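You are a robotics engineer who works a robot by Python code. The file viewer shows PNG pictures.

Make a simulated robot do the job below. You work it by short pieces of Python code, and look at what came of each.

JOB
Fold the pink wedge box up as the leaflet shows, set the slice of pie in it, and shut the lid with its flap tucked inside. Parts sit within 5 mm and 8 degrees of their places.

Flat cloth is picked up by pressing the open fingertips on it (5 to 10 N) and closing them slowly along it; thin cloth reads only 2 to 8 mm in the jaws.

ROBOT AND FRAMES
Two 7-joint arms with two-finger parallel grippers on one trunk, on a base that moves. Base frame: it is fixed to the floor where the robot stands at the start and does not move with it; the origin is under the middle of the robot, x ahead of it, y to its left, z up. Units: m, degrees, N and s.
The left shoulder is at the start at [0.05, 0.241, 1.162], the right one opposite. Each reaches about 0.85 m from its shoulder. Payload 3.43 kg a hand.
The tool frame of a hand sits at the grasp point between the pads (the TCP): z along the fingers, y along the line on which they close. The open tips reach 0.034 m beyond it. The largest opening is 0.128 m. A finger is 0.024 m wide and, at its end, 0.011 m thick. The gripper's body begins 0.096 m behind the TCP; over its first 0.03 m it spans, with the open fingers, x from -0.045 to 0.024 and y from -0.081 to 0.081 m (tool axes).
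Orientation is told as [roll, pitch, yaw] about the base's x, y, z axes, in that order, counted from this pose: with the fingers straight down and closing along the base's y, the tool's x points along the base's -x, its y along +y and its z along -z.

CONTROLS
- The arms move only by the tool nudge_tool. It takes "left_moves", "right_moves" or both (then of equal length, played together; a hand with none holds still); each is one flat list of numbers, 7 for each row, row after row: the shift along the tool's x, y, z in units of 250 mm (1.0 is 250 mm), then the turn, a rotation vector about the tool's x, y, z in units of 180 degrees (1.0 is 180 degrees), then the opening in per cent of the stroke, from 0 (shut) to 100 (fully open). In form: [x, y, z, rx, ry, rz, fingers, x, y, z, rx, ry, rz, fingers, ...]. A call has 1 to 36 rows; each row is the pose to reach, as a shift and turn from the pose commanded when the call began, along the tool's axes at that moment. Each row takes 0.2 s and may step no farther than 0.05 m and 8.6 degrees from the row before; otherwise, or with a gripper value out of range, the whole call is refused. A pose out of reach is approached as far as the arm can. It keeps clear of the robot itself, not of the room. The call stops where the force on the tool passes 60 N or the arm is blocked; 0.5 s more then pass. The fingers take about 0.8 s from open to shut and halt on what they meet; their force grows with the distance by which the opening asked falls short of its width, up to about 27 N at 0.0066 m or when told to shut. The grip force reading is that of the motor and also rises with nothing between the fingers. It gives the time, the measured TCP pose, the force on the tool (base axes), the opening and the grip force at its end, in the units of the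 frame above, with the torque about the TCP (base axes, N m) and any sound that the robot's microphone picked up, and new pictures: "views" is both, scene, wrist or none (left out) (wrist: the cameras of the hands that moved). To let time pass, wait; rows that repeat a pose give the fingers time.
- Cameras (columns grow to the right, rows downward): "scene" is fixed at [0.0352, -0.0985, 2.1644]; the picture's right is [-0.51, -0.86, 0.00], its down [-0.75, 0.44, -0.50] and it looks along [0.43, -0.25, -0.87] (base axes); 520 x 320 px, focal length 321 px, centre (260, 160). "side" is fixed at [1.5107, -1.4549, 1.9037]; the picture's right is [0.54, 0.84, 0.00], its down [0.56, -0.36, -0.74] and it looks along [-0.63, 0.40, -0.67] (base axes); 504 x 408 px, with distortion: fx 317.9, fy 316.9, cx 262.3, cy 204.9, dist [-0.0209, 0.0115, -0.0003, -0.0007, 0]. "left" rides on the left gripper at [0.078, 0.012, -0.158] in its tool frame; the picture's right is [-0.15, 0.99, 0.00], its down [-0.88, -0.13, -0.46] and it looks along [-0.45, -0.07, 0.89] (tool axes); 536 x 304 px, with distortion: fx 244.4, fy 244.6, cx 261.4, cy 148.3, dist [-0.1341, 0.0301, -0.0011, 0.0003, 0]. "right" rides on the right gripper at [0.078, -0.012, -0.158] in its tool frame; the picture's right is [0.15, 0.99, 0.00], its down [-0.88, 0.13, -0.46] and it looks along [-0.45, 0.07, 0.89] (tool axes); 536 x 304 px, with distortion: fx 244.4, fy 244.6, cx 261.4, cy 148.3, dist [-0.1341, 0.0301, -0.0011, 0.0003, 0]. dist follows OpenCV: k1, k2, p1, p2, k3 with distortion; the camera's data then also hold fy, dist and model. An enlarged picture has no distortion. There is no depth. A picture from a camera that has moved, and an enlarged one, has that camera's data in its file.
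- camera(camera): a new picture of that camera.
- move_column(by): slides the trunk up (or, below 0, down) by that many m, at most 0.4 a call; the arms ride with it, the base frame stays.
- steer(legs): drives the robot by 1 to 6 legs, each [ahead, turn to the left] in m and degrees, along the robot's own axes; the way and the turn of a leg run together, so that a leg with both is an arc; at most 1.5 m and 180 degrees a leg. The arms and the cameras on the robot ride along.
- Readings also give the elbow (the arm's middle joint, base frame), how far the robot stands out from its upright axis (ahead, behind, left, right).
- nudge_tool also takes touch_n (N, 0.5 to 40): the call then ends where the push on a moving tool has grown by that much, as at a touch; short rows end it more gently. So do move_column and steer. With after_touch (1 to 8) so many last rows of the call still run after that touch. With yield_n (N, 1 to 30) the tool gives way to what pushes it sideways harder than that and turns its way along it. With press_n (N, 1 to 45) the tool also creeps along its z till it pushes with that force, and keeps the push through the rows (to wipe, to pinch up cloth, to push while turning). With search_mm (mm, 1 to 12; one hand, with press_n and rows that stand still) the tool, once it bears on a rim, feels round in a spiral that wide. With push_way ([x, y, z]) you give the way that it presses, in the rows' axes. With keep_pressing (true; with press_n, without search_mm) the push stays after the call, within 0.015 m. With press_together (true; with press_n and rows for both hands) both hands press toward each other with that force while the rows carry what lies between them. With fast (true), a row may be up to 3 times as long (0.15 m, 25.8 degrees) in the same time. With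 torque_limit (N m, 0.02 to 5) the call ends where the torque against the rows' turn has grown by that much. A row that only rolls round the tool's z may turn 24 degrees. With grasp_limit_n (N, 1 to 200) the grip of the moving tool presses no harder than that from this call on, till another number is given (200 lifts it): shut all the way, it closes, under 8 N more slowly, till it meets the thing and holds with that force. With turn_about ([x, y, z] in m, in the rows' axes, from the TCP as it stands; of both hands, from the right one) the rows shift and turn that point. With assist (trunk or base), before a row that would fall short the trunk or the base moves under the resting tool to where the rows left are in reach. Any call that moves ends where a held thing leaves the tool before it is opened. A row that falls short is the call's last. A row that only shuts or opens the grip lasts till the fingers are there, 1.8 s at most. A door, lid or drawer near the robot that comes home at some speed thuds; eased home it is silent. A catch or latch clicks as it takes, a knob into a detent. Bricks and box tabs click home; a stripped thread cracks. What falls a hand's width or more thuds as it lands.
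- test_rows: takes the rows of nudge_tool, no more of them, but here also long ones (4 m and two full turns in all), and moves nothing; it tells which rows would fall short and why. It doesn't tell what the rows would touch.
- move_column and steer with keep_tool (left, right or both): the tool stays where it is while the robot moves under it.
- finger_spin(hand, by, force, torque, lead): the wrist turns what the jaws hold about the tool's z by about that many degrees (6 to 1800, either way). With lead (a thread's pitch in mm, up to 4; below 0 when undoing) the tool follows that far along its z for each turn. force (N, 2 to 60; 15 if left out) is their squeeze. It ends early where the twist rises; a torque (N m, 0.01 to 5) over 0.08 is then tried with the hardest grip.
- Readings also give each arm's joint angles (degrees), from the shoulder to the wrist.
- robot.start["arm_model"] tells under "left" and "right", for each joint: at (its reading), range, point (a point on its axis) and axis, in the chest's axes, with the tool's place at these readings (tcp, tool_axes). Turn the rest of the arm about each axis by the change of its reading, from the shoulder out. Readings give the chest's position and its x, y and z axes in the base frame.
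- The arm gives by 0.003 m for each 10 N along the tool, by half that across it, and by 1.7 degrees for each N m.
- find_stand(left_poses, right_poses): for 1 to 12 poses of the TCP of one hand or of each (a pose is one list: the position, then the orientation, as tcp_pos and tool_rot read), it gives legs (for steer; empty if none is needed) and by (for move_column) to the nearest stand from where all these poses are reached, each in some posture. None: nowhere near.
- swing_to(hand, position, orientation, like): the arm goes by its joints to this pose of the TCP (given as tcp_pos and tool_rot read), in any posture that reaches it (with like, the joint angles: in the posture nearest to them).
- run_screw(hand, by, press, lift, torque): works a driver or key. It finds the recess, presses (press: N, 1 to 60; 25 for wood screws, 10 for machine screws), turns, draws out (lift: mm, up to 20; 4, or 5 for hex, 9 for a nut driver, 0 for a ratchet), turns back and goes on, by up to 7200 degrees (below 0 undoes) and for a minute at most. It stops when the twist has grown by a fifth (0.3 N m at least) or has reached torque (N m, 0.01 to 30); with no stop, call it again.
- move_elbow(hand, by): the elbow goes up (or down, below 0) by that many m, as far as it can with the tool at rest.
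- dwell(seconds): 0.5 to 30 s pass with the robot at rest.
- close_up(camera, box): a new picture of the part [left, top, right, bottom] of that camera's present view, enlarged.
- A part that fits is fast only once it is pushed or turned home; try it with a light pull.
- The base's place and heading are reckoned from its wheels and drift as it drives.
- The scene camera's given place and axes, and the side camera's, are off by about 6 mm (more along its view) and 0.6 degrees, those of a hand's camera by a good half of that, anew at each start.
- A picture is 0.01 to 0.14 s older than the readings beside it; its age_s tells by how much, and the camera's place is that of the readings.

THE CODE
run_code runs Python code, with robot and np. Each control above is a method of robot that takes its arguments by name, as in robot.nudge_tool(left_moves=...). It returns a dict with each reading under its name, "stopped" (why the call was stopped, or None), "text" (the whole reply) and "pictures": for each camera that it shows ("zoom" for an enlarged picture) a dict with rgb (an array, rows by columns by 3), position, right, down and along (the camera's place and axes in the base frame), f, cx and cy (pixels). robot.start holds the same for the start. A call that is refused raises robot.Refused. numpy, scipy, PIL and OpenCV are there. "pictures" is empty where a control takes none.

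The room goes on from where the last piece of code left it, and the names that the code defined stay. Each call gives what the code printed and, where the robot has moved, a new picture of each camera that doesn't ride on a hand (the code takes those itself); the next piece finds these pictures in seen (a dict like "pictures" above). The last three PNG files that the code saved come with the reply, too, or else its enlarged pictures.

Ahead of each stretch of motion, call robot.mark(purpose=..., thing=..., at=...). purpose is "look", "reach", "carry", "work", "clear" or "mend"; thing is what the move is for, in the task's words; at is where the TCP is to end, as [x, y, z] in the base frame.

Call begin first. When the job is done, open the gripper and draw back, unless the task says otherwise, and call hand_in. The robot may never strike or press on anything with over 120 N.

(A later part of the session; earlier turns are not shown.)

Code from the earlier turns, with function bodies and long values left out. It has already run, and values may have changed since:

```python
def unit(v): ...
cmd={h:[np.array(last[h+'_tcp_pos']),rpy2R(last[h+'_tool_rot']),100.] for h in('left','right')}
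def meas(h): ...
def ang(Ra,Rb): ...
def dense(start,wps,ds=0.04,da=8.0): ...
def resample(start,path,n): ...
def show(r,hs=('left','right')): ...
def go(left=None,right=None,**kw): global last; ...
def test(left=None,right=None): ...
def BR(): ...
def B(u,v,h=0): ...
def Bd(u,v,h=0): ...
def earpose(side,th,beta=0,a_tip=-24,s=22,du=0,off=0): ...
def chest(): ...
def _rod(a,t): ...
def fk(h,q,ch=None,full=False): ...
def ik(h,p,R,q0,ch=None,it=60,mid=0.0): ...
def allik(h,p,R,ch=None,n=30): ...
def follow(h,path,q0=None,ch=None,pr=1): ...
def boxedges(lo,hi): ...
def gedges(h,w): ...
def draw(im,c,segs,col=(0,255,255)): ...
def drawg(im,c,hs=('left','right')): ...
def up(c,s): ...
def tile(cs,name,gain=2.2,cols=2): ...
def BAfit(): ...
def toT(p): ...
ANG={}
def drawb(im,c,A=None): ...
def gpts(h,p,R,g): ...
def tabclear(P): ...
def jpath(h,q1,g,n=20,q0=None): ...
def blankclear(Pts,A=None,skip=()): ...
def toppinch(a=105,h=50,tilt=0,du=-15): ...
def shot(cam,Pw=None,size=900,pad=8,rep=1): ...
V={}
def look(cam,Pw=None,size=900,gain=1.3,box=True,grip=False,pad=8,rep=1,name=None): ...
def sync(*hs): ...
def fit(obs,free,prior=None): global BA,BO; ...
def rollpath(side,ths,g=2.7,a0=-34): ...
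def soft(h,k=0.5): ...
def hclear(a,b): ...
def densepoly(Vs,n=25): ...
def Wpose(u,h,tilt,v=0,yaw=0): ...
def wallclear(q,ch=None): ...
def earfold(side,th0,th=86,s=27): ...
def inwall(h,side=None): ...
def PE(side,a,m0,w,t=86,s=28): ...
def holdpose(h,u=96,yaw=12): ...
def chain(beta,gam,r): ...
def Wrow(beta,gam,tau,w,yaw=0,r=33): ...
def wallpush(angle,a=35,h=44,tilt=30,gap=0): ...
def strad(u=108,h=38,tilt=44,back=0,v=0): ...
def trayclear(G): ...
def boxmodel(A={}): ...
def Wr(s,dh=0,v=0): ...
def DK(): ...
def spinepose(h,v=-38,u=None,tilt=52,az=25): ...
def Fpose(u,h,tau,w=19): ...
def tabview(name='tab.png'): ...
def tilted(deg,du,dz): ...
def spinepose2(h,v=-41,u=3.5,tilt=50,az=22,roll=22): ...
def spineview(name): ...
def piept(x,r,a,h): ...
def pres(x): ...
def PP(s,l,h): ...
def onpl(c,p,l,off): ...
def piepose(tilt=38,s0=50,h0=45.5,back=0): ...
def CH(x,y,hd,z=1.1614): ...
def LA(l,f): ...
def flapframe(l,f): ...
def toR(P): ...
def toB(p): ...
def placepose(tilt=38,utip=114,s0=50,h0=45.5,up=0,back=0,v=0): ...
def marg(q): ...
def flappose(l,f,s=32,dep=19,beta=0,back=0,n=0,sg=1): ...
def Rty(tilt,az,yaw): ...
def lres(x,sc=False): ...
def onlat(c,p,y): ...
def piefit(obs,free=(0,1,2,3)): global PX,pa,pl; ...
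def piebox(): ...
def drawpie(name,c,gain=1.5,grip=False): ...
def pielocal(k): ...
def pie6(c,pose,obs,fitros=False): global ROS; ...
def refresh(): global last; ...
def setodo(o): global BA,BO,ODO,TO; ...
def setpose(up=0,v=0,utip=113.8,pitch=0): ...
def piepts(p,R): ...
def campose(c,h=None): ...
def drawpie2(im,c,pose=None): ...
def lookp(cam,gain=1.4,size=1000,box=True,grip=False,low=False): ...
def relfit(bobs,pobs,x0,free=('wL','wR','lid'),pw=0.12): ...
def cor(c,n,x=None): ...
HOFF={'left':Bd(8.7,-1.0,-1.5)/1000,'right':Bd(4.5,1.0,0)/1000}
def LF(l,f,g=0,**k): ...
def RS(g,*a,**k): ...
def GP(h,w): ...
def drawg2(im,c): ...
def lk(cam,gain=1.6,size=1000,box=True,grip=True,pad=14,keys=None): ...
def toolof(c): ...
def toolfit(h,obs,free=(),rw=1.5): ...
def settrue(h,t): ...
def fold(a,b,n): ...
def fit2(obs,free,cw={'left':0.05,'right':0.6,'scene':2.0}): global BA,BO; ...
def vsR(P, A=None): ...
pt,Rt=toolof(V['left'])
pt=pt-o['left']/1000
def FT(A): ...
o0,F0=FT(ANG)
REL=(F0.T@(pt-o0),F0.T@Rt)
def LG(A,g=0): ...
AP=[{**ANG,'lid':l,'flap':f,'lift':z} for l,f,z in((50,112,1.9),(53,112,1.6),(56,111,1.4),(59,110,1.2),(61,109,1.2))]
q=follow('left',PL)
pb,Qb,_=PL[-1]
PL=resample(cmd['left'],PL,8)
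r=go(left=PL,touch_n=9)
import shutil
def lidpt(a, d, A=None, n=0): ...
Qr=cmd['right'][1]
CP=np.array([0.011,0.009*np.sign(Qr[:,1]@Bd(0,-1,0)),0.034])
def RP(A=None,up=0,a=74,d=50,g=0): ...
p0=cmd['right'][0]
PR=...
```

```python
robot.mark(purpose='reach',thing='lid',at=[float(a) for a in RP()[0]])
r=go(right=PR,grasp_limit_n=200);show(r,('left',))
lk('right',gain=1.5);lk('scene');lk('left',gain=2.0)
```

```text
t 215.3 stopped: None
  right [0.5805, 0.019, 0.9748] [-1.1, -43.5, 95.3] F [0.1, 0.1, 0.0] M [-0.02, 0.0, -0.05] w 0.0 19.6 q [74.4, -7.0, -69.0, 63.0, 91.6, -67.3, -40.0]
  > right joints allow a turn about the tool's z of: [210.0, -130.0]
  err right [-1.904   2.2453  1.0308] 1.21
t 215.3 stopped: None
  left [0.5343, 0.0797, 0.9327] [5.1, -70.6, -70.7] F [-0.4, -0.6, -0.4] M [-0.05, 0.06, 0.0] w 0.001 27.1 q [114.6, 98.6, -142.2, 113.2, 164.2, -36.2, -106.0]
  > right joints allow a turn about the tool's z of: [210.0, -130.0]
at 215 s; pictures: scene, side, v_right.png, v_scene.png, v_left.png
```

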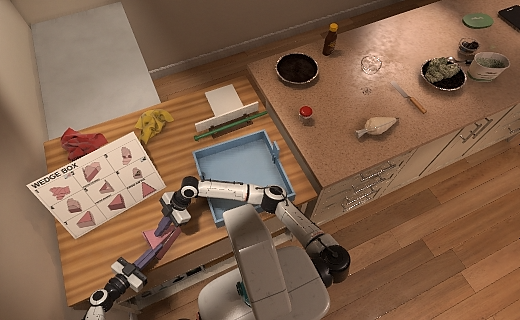

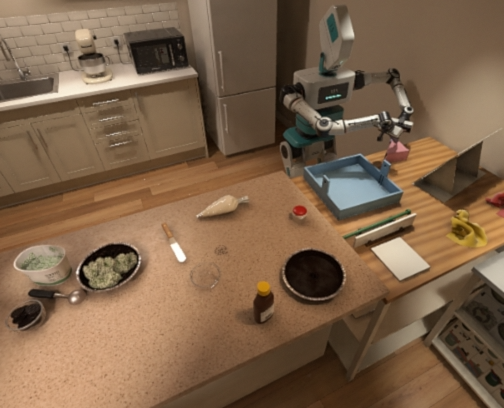

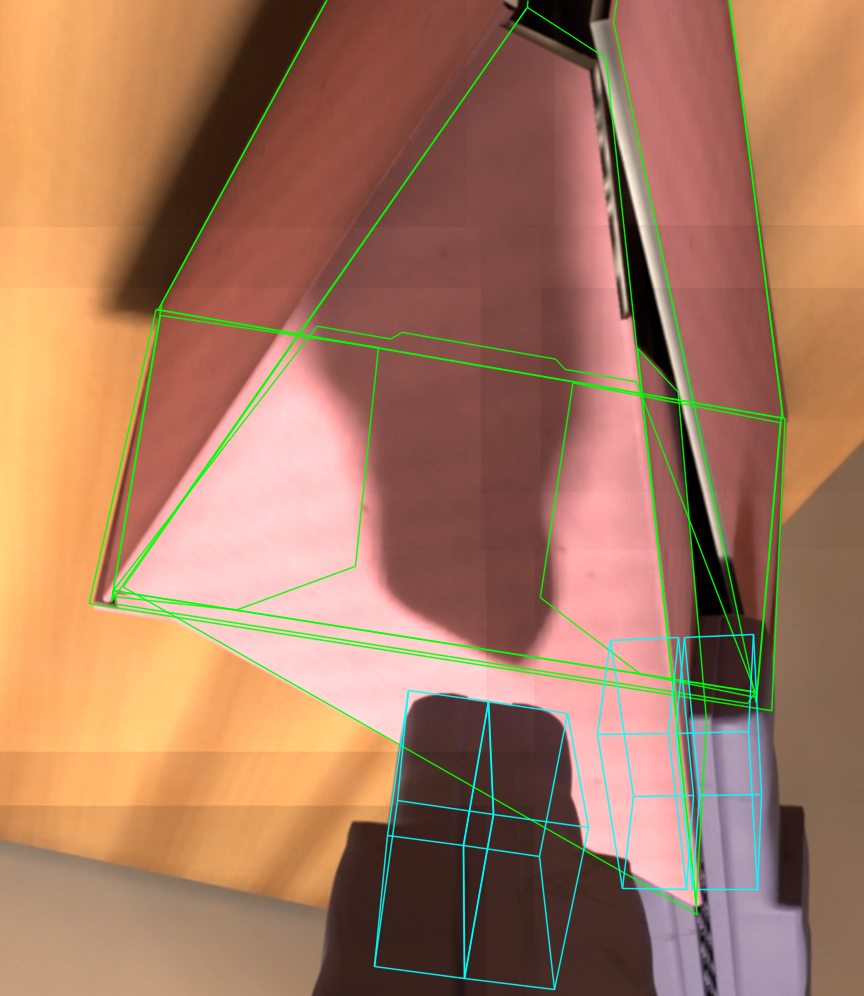

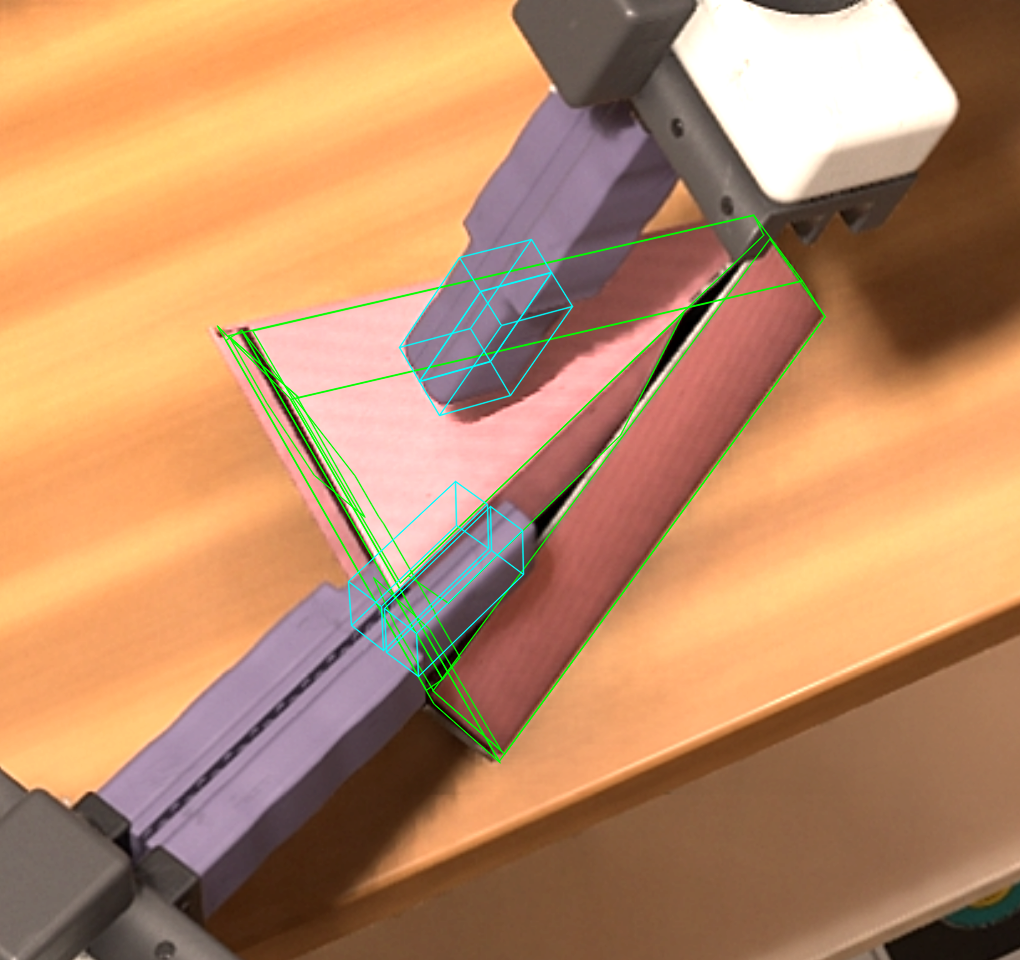

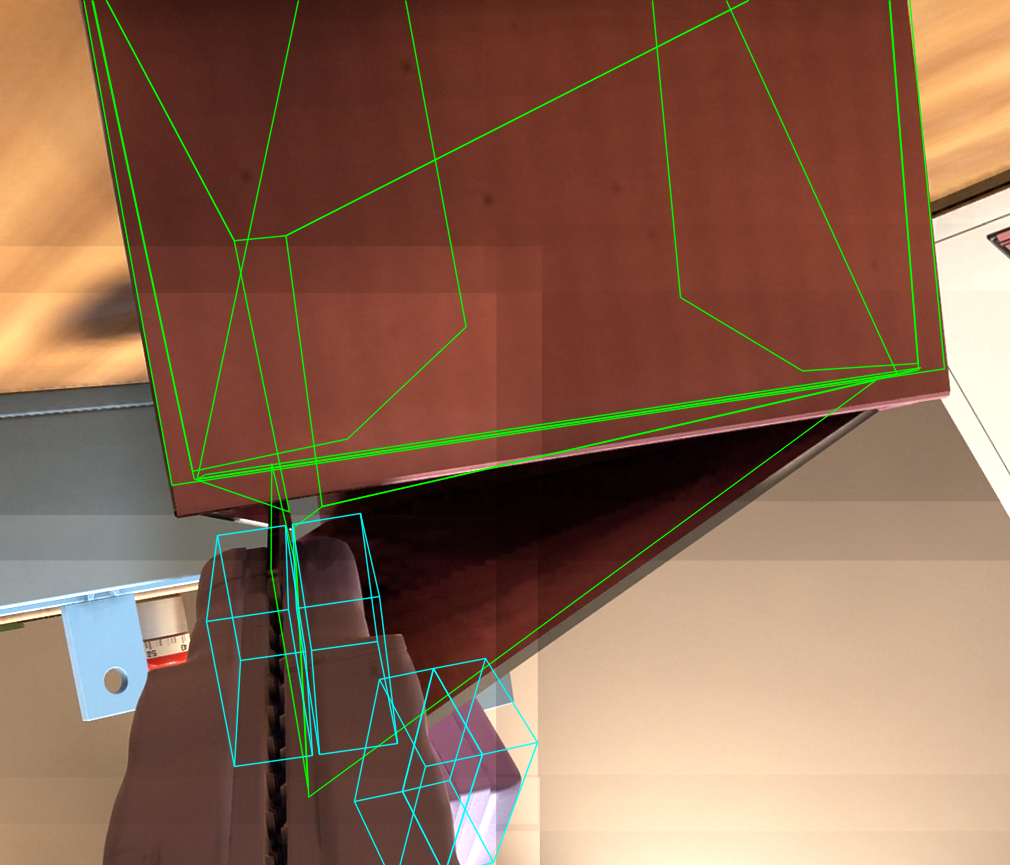

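```python
p0=cmd['right'][0].copy();m0=meas('right')[0]
robot.mark(purpose='work',thing='lid',at=[float(a) for a in RP({**ANG,'lid':90,'wL':90,'lift':0})[0]])
r=go(right=[(p0-[0,0,d/1000],Qr,0) for d in (5,9,11,12.5,14,15.5,17,18.5)],touch_n=2.5);show(r,('left',))
print((meas('right')[0]-m0)*1000)
lk('right',gain=1.5,box=False,grip=False);lk('left',gain=2.0,box=False,grip=False)
```

```text
t 217.5 stopped: stopped in row 8 (right hand): the force on the tool changed by as much as was asked; the commanded pose now lies on the row's line, as far along as the tool got
  right [0.5823, 0.0173, 0.9605] [-1.0, -43.6, 95.5] F [0.4, 0.0, 0.9] M [0.0, 0.01, 0.02] w 0.0 18.8 q [72.8, -6.9, -69.4, 62.6, 90.9, -66.3, -41.3]
  > right joints allow a turn about the tool's z of: [210.0, -130.0]
  > stopped in row 8 (right hand): the force on the tool changed by as much as was asked; the commanded pose now lies on the row's line, as far along as the tool got
  err right [-0.104   0.5453  5.2308] 0.97
t 217.5 stopped: stopped in row 8 (right hand): the force on the tool changed by as much as was asked; the commanded pose now lies on the row's line, as far along as the tool got
  left [0.5342, 0.0797, 0.9326] [5.2, -70.6, -70.7] F [0.4, 0.8, 0.2] M [-0.07, 0.0, -0.03] w 0.001 26.8 q [114.6, 98.6, -142.2, 113.2, 164.3, -36.2, -106.1]
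  > right joints allow a turn about the tool's z of: [210.0, -130.0]
  > stopped in row 8 (right hand): the force on the tool changed by as much as was asked; the commanded pose now lies on the row's line, as far along as the tool got
[  1.8  -1.7 -14.3]
at 217 s; pictures: scene, side, v_right.png, v_left.png
```

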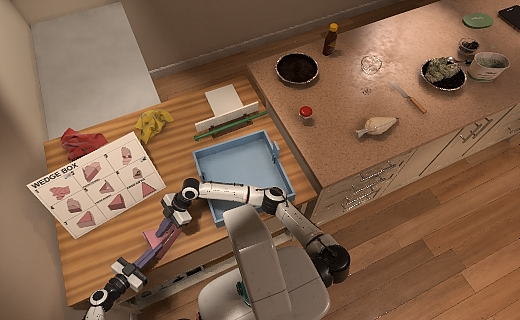

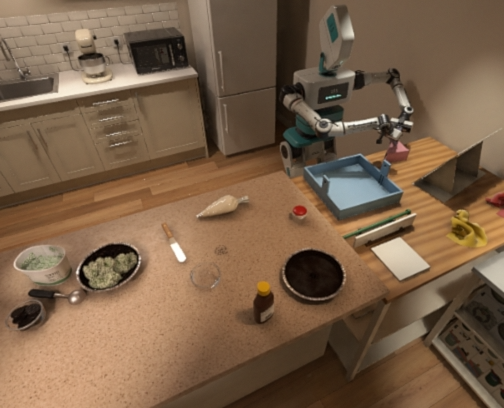

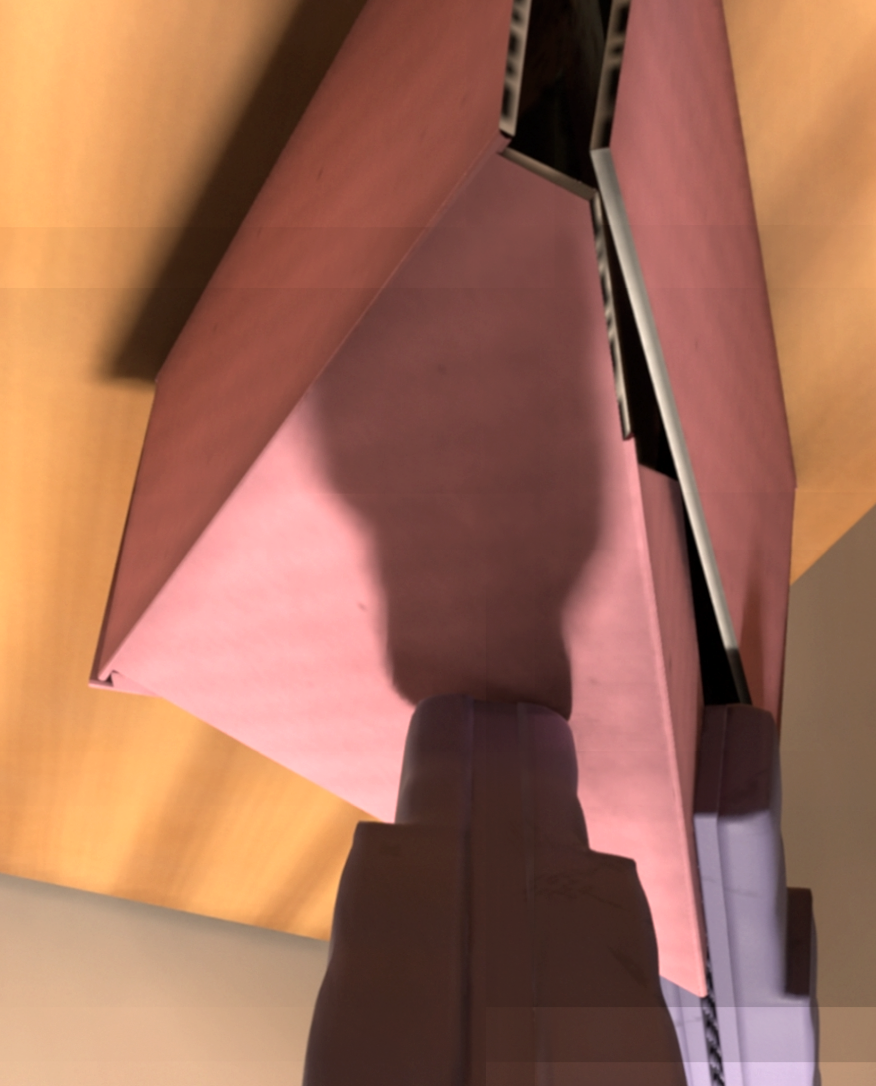

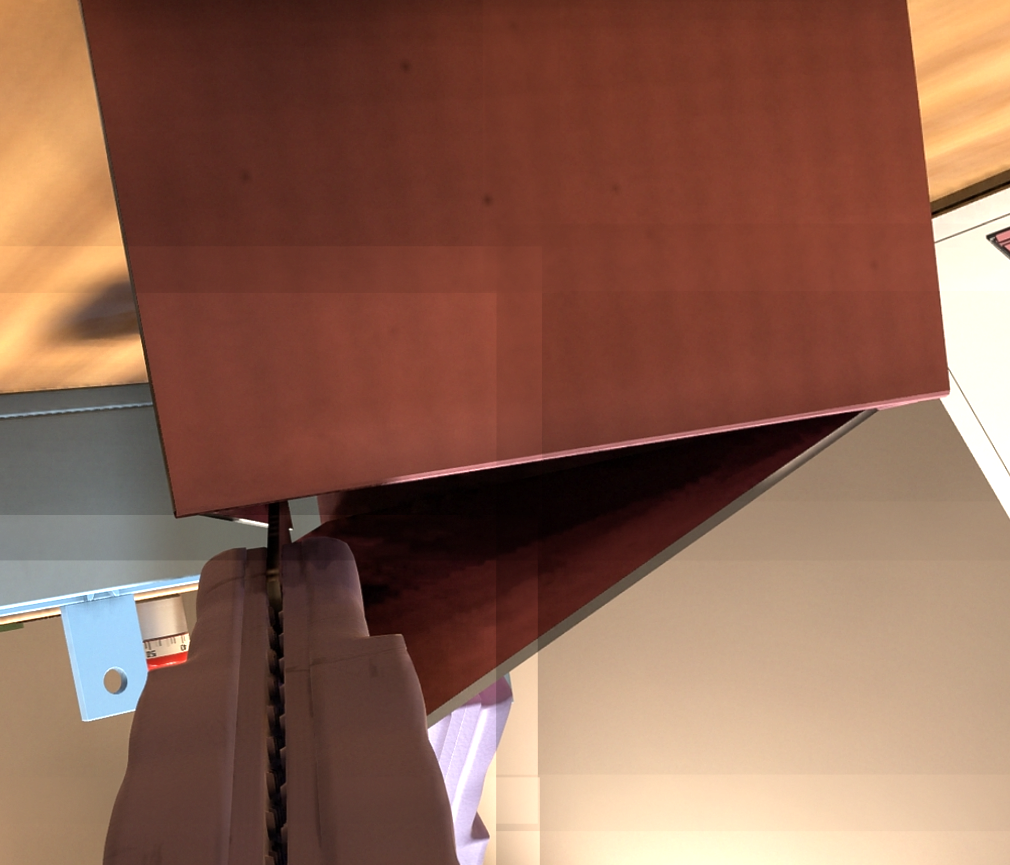

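```python
cmd['right'][0]=meas('right')[0]-[0,0,0.0003];RC=cmd['right'][0].copy()
pb,Qb,_=cmd['left'];out=Qb[:,1]*np.sign(Qb[:,1]@Bd(0,-1,0));pb=pb+out*0.002-[0,0,0.0005]
PL=[(pb,Qb,9.5),(pb-Qb[:,2]*0.0005,Qb,9.5),(pb-Qb[:,2]*0.003,Qb,9.5),(pb-Qb[:,2]*0.015,Qb,9.5),(pb-Qb[:,2]*0.035,Qb,9.5),(pb-Qb[:,2]*0.058,Qb,14),(pb-Qb[:,2]*0.075,Qb,30)]
test(left=PL)
robot.mark(purpose='clear',thing='flap of the lid',at=[float(a) for a in PL[-1][0]])
r=go(left=PL);show(r,('right',));print(r['left_elbow'])
lk('right',gain=1.5,box=False,grip=False);lk('left',gain=2.0,box=False,grip=False);lk('scene')
```

```text
every row is in reach
t 219.3 stopped: None
  left [0.5019, 0.1416, 0.9567] [5.4, -70.4, -70.7] F [-0.1, 0.3, -1.2] M [-0.02, 0.0, -0.03] w 0.0381 0.0 q [108.6, 111.4, -127.5, 111.1, 153.8, -51.4, -97.4]
  > left joints allow a turn about the tool's z of: [100.0, -270.0]
  err left [-0.6262 -0.1194  0.2866] 1.27
t 219.3 stopped: None
  right [0.5822, 0.0173, 0.9602] [-1.0, -43.6, 95.5] F [0.4, -0.2, 1.0] M [0.06, 0.0, 0.01] w 0.0 19.5 q [72.8, -7.0, -69.4, 62.6, 90.8, -66.3, -41.2]
  > left joints allow a turn about the tool's z of: [100.0, -270.0]
[0.1239, 0.3791, 1.1213]
at 219 s; pictures: scene, side, v_right.png, v_left.png, v_scene.png
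```

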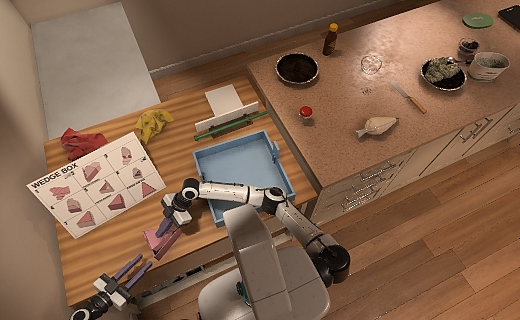

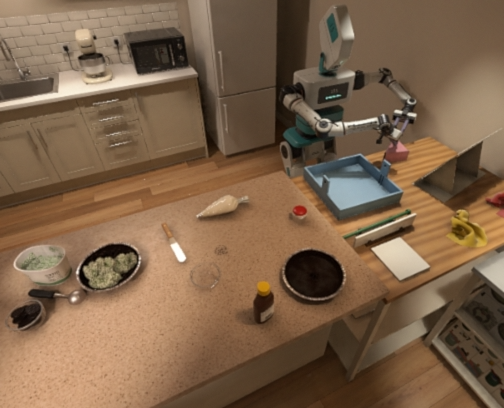

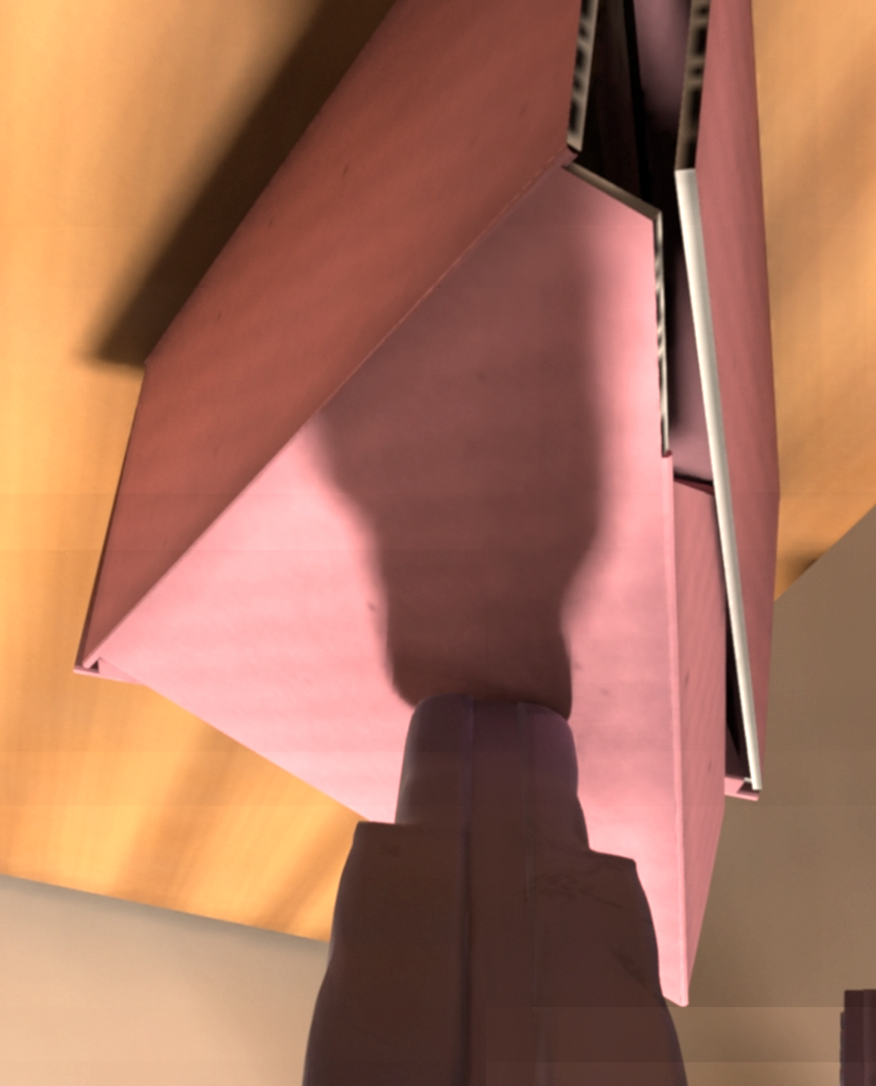

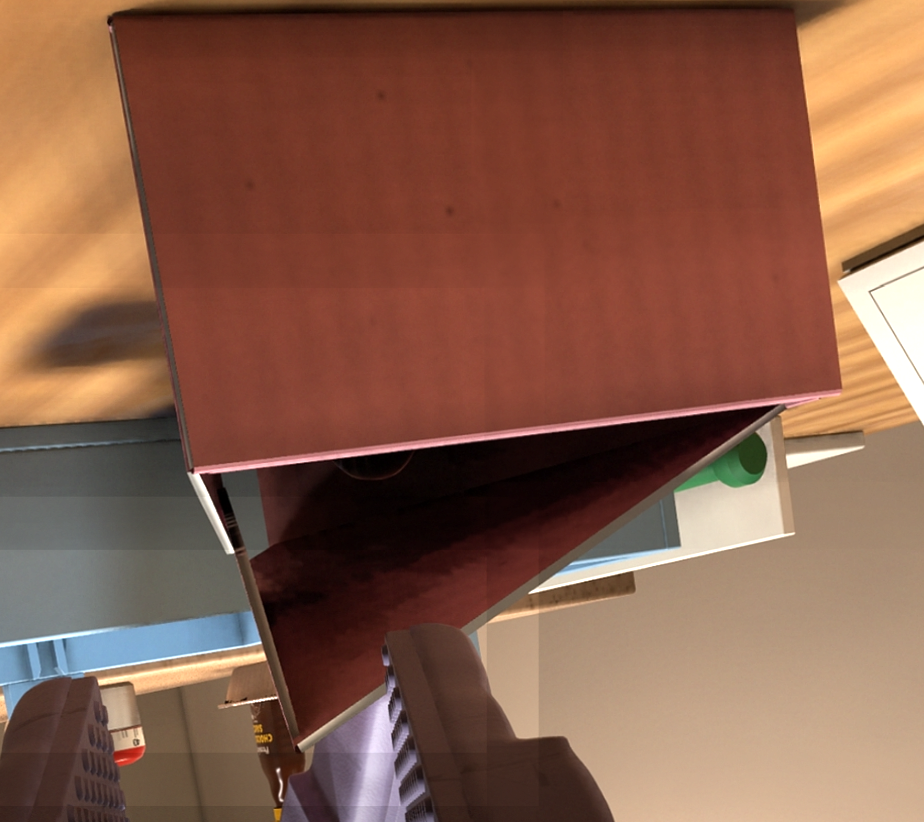

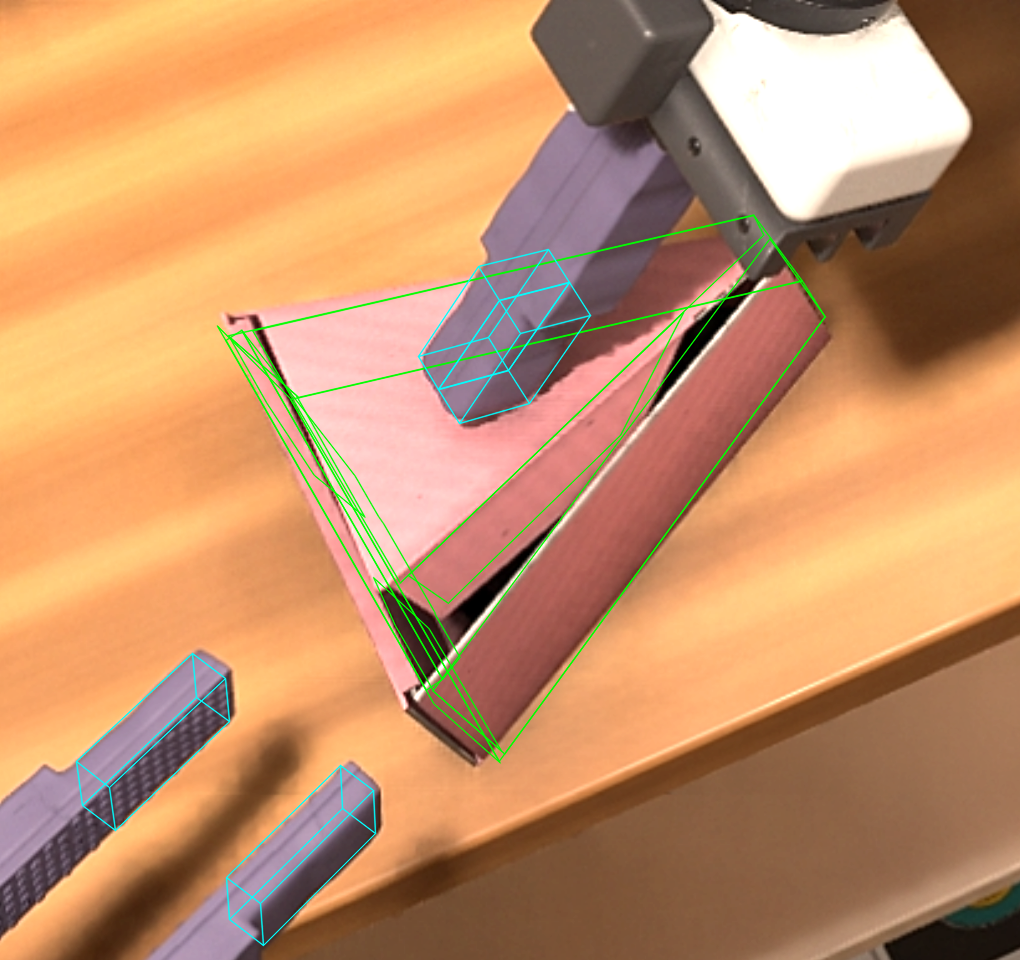

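```python
ob=[('scene',)+o for o in[('wR',1,(831,337)),('wR',3,(417,696)),('wR',0,(482,760)),('back',2,(222,315)),('lid',0,(259,316)),('lid',3,(383,590)),('flap',3,(688,323)),('flap',1,(441,618))]]\
 +[('right',)+o for o in[('wR',2,(685,171)),('wL',2,(574,149)),('lid',2,(658,215)),('flap',3,(668,455)),('flap',2,(713,492)),('lid',3,(686,1004)),('wR',3,(757,788)),('back',2,(75,668)),('wL',0,(147,363)),('wR',0,(779,500))]]\
 +[('left',)+o for o in[('back',1,(195,470)),('back',2,(841,391)),('back',0,(112,18)),('back',3,(794,10)),('lid',0,(783,407)),('wR',2,(231,553)),('lid',3,(300,747)),('flap',1,(241,552))]]
o=fit2(ob,['x','y','yaw','lift','wL','wR','lid','flap'],cw={'left':.05,'right':.2,'scene':2});print(vsR(boxmodel(ANG)['flap']))
La=ANG['lid'];Le=180-ANG['wL']
PR=[(RC+lidpt(74,49,{**ANG,'lid':La+(Le-La)*t})-lidpt(74,49),Qr,0) for t in (0.15,0.35,0.55,0.72,0.85,0.93,0.97,1.0)];print((PR[-1][0]-RC)*1000)
robot.mark(purpose='work',thing='lid',at=[float(a) for a in PR[-1][0]])
r=go(right=PR,touch_n=10)
ANG.update(lid=Le,flap=88)
lk('right',gain=1.5,box=False,grip=False);lk('left',gain=2.0,box=False,grip=False);lk('scene',box=False,grip=False)
```

```text
dBO [0.9 1.1 0. ] dBA -3.6 {'lift': 3.1, 'wL': 91.1, 'wR': 90.6, 'lid': 63.6, 'flap': 101.7} {'left': array([ 1. , -0.9,  1.6]), 'right': array([ 0.9,  0.4, -1.6]), 'scene': array([-0., -0.,  0.])} 
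res [-0.2  0.1 -0.2  0.9  0.6 -0.2  0.2 -0.1 -0.5 -0.1  0.3 -0.5 -1.   0.8  0.7 -0.9  0.8  0.2  0.3 -0.1 -0.1 -1.1  0.1  2.4  0.4  0.3  0.4 -0.7 -0.4
  0.2 -0.5  1.1  0.3 -0.4 -1.2 -1.8 -0.8  0.4 -0.4  0.5 -0.2  0.1  0.1  0.1  0.5 -0.4  0.6 -0.6 -0.3 -0.   0.5 -0.1]
[[ 17.4   7.6  43.8]
 [ 19.6   4.5  11.5]
 [ 79.4   2.3  -7.5]
 [111.7   4.1  13. ]]
[ -4.3076   1.8682 -21.0367]
t 221.1 stopped: None
  right [0.5774, 0.0191, 0.9376] [-1.0, -43.6, 95.5] F [1.1, -0.4, 0.5] M [0.0, 0.02, -0.02] w 0.0 19.4 q [70.5, -6.8, -70.4, 62.9, 89.6, -64.8, -42.0]
  > right joints allow a turn about the tool's z of: [210.0, -130.0]
  err right [-0.5924 -0.0682 -1.5633] 0.97
at 221 s; pictures: scene, side, v_right.png, v_left.png, v_scene.png
```

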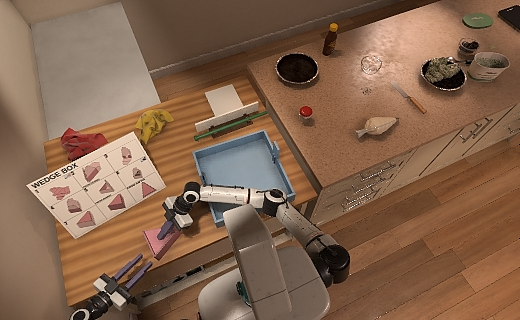

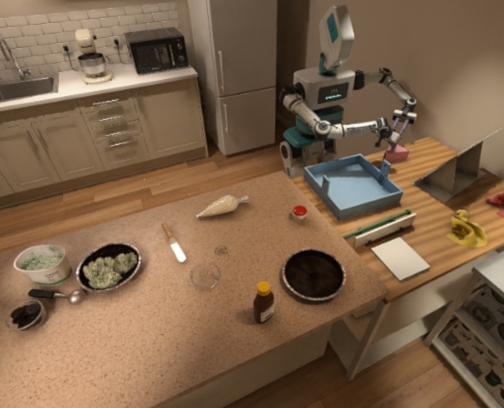

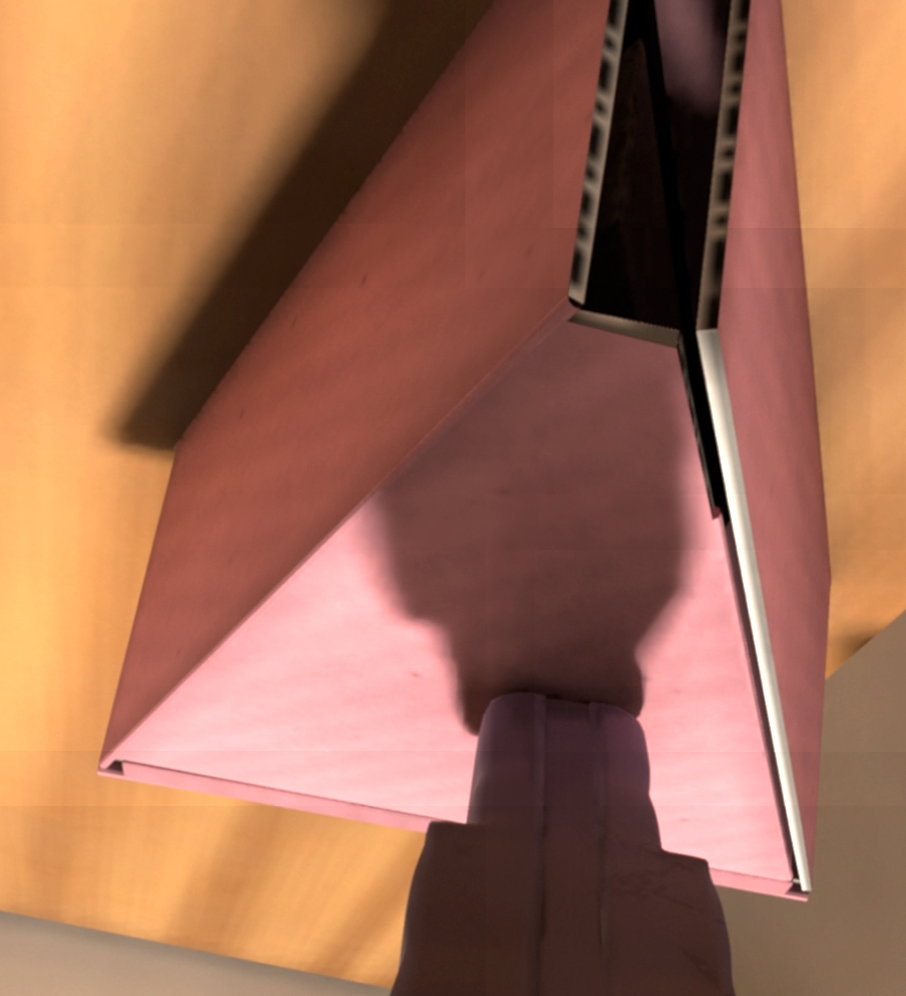

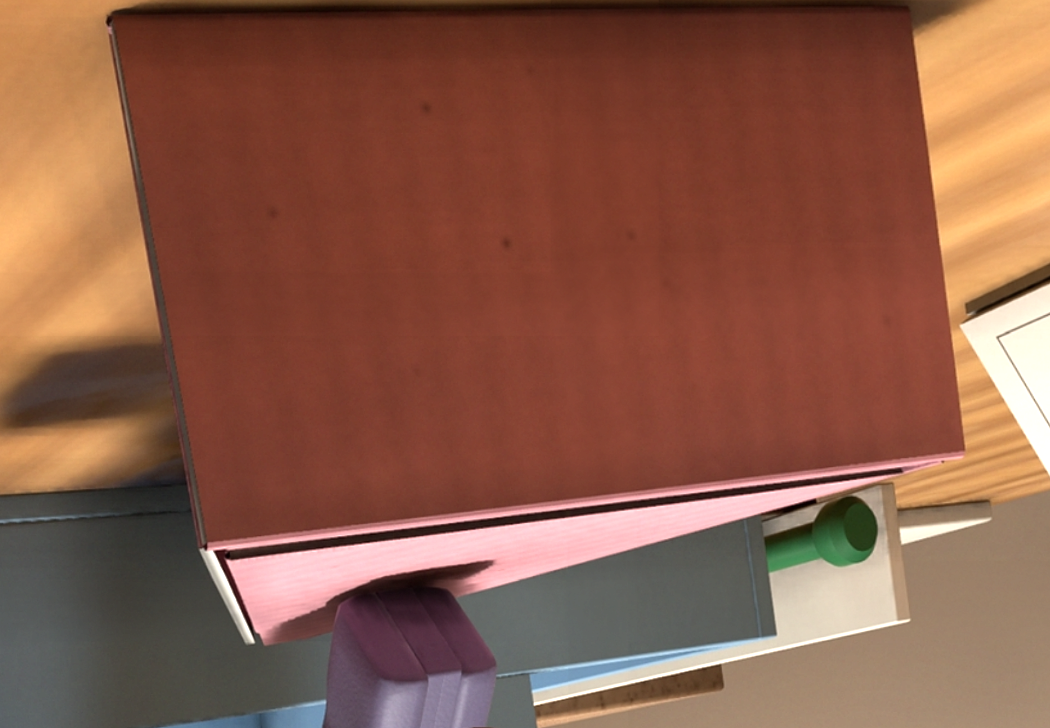

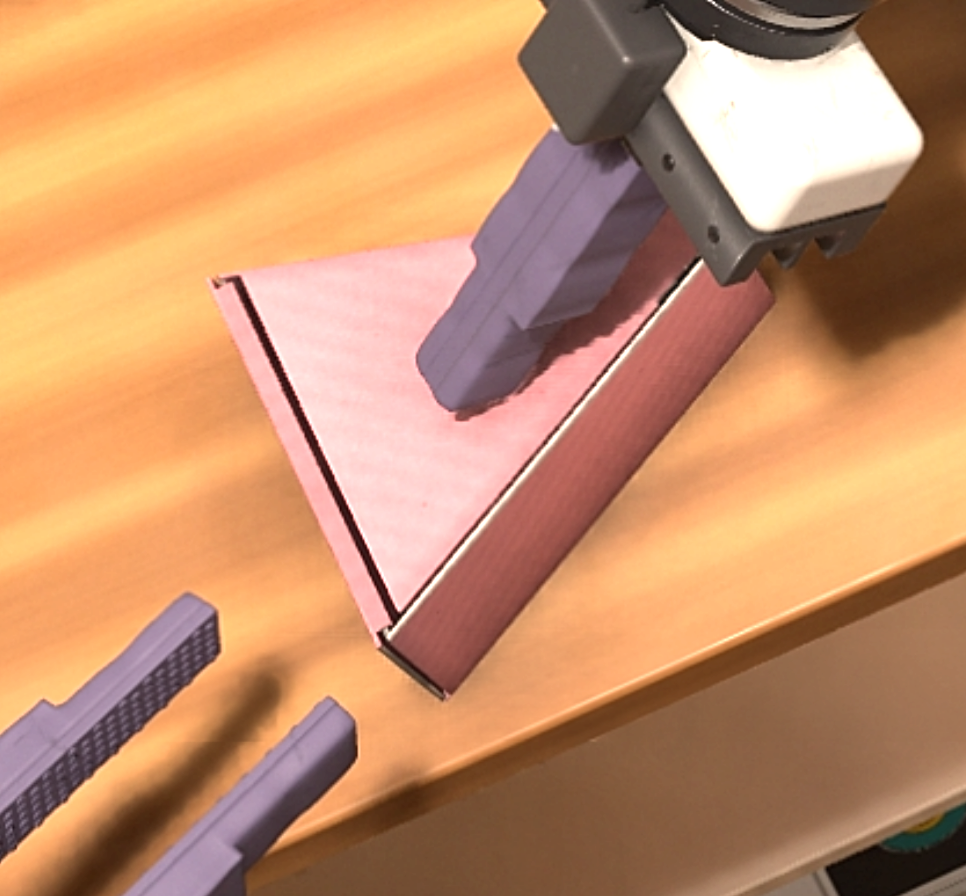

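```python
p0=cmd['right'][0].copy();RLEV=p0.copy()
r=go(right=[(p0+[0,0,d/1000],Qr,0) for d in (-0.8,-1.2,-0.5,1.5,4.5)])
lk('right',gain=1.5,box=False,grip=False);lk('left',gain=2.0,box=False,grip=False)
```

```text
t 222.4 stopped: None
  right [0.5783, 0.0188, 0.9429] [-1.1, -43.5, 95.3] F [0.3, 0.1, 0.1] M [-0.01, 0.04, 0.02] w 0.0 19.5 q [70.8, -6.8, -70.1, 63.1, 89.6, -65.1, -41.6]
  > right joints allow a turn about the tool's z of: [210.0, -130.0]
  err right [ 0.3076 -0.3682 -0.7633] 1.21
at 222 s; pictures: scene, side, v_right.png, v_left.png
```

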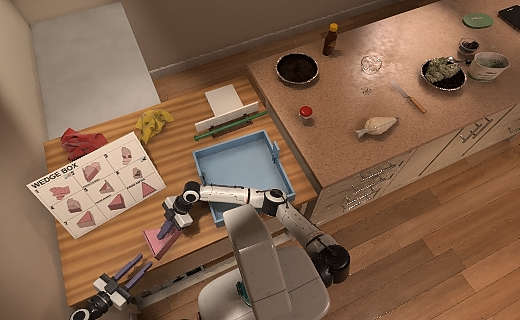

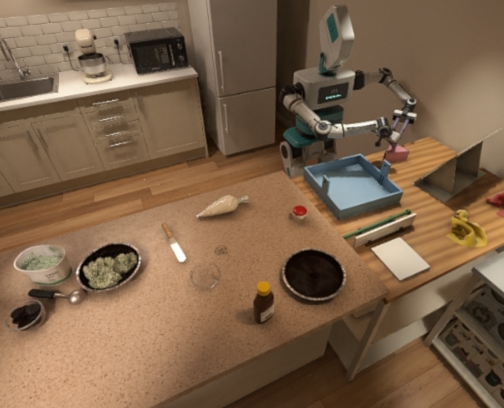

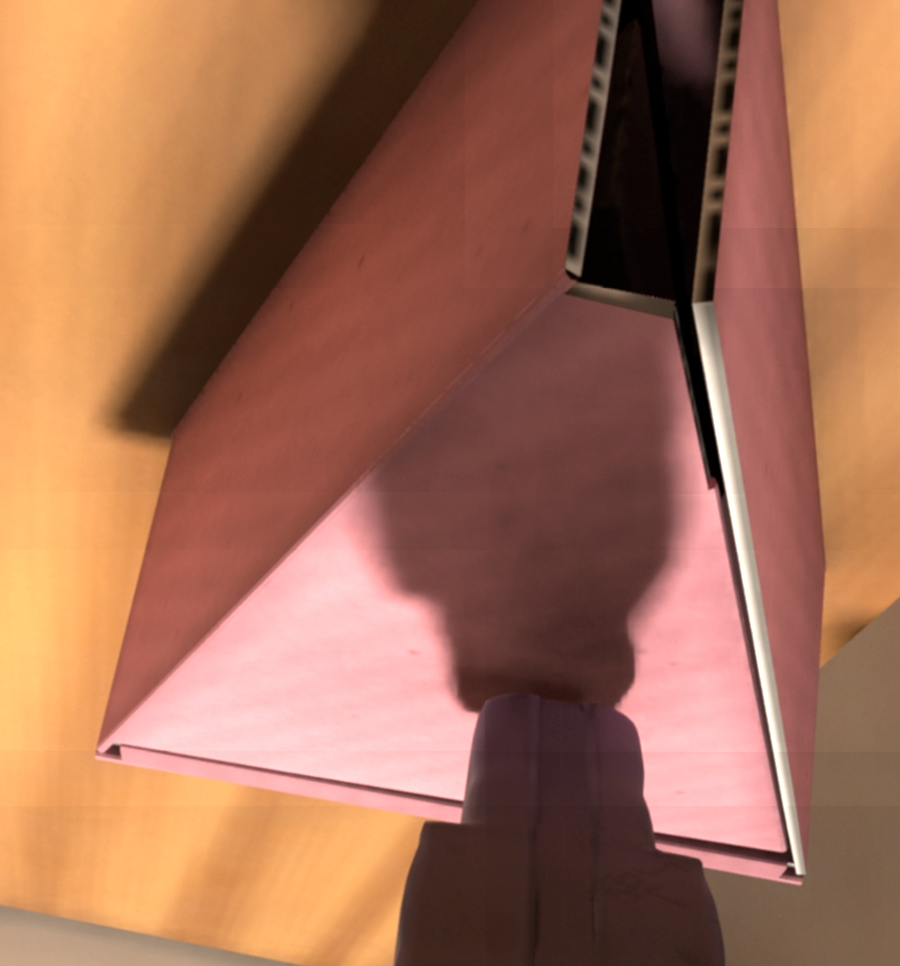

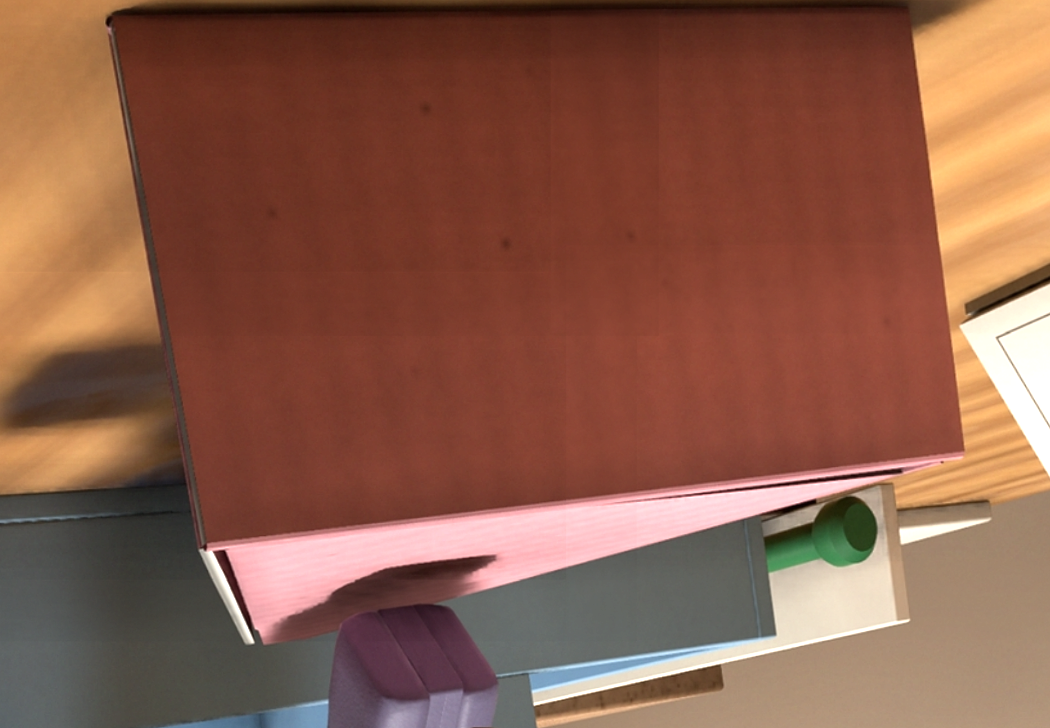

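```python
p0=cmd['right'][0].copy();pe=RS(70,100,back=110)[0]
PR=dense(cmd['right'],[(p0+Bd(20,0,22)/1000,Qr,15),(pe,Qr,70,4)])
pb,Qb,_=cmd['left'];PL=dense(cmd['left'],[(pb-Qb[:,2]*0.045+[0,0,0.025],Qb,70,5)])
print([blankclear(GP('right',w))[0] for w in PR],[trayclear(GP('right',w)) for w in PR]);q=follow('left',PL,pr=4);print(wallclear(q),fk('left',q,None,True)[2][5]);test(left=PL,right=PR)
robot.mark(purpose='clear',thing='pink wedge box',at=[float(a) for a in pe])
r=go(left=PL,right=PR)
lk('right',gain=2.2,box=False,grip=False);lk('left',gain=1.6,box=False,grip=False);lk('scene',gain=1.3,box=False,grip=False);L1=V['left']
```

```text
[24.2, 28.7, 36.8, 53.2, 76.1] [68, 63, 59, 65, 57]
0 [ 110.  113. -127.  110.  154.  -54.  -97.] err 0.0000 elbow [0.12 0.38 1.12]
4 [ 112.  118. -120.  109.  150.  -64.  -90.] err 0.0000 elbow [0.09 0.37 1.11]
121 [0.3917 0.3844 1.0698]
every row is in reach
t 223.9 stopped: None
  left [0.4858, 0.1806, 0.996] [5.4, -70.4, -70.9] F [0.1, 0.5, 0.9] M [0.01, 0.0, -0.01] w 0.0899 0.0 q [106.2, 116.4, -116.0, 109.0, 151.6, -62.2, -91.1]
  right [0.584, -0.1093, 0.9836] [-1.2, -43.9, 95.3] F [-0.4, 0.2, 0.7] M [0.01, -0.01, 0.0] w 0.09 0.0 q [71.2, 13.0, -64.0, 79.7, 95.9, -73.2, -42.8]
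  > left joints allow a turn about the tool's z of: [110.0, -270.0]
  > right joints allow a turn about the tool's z of: [220.0, -130.0]
  err left [1.0175 0.0248 0.4307] 1.21
  err right [-1.4933  0.6338  0.7147] 1.21
at 224 s; pictures: scene, side, v_right.png, v_left.png, v_scene.png
```

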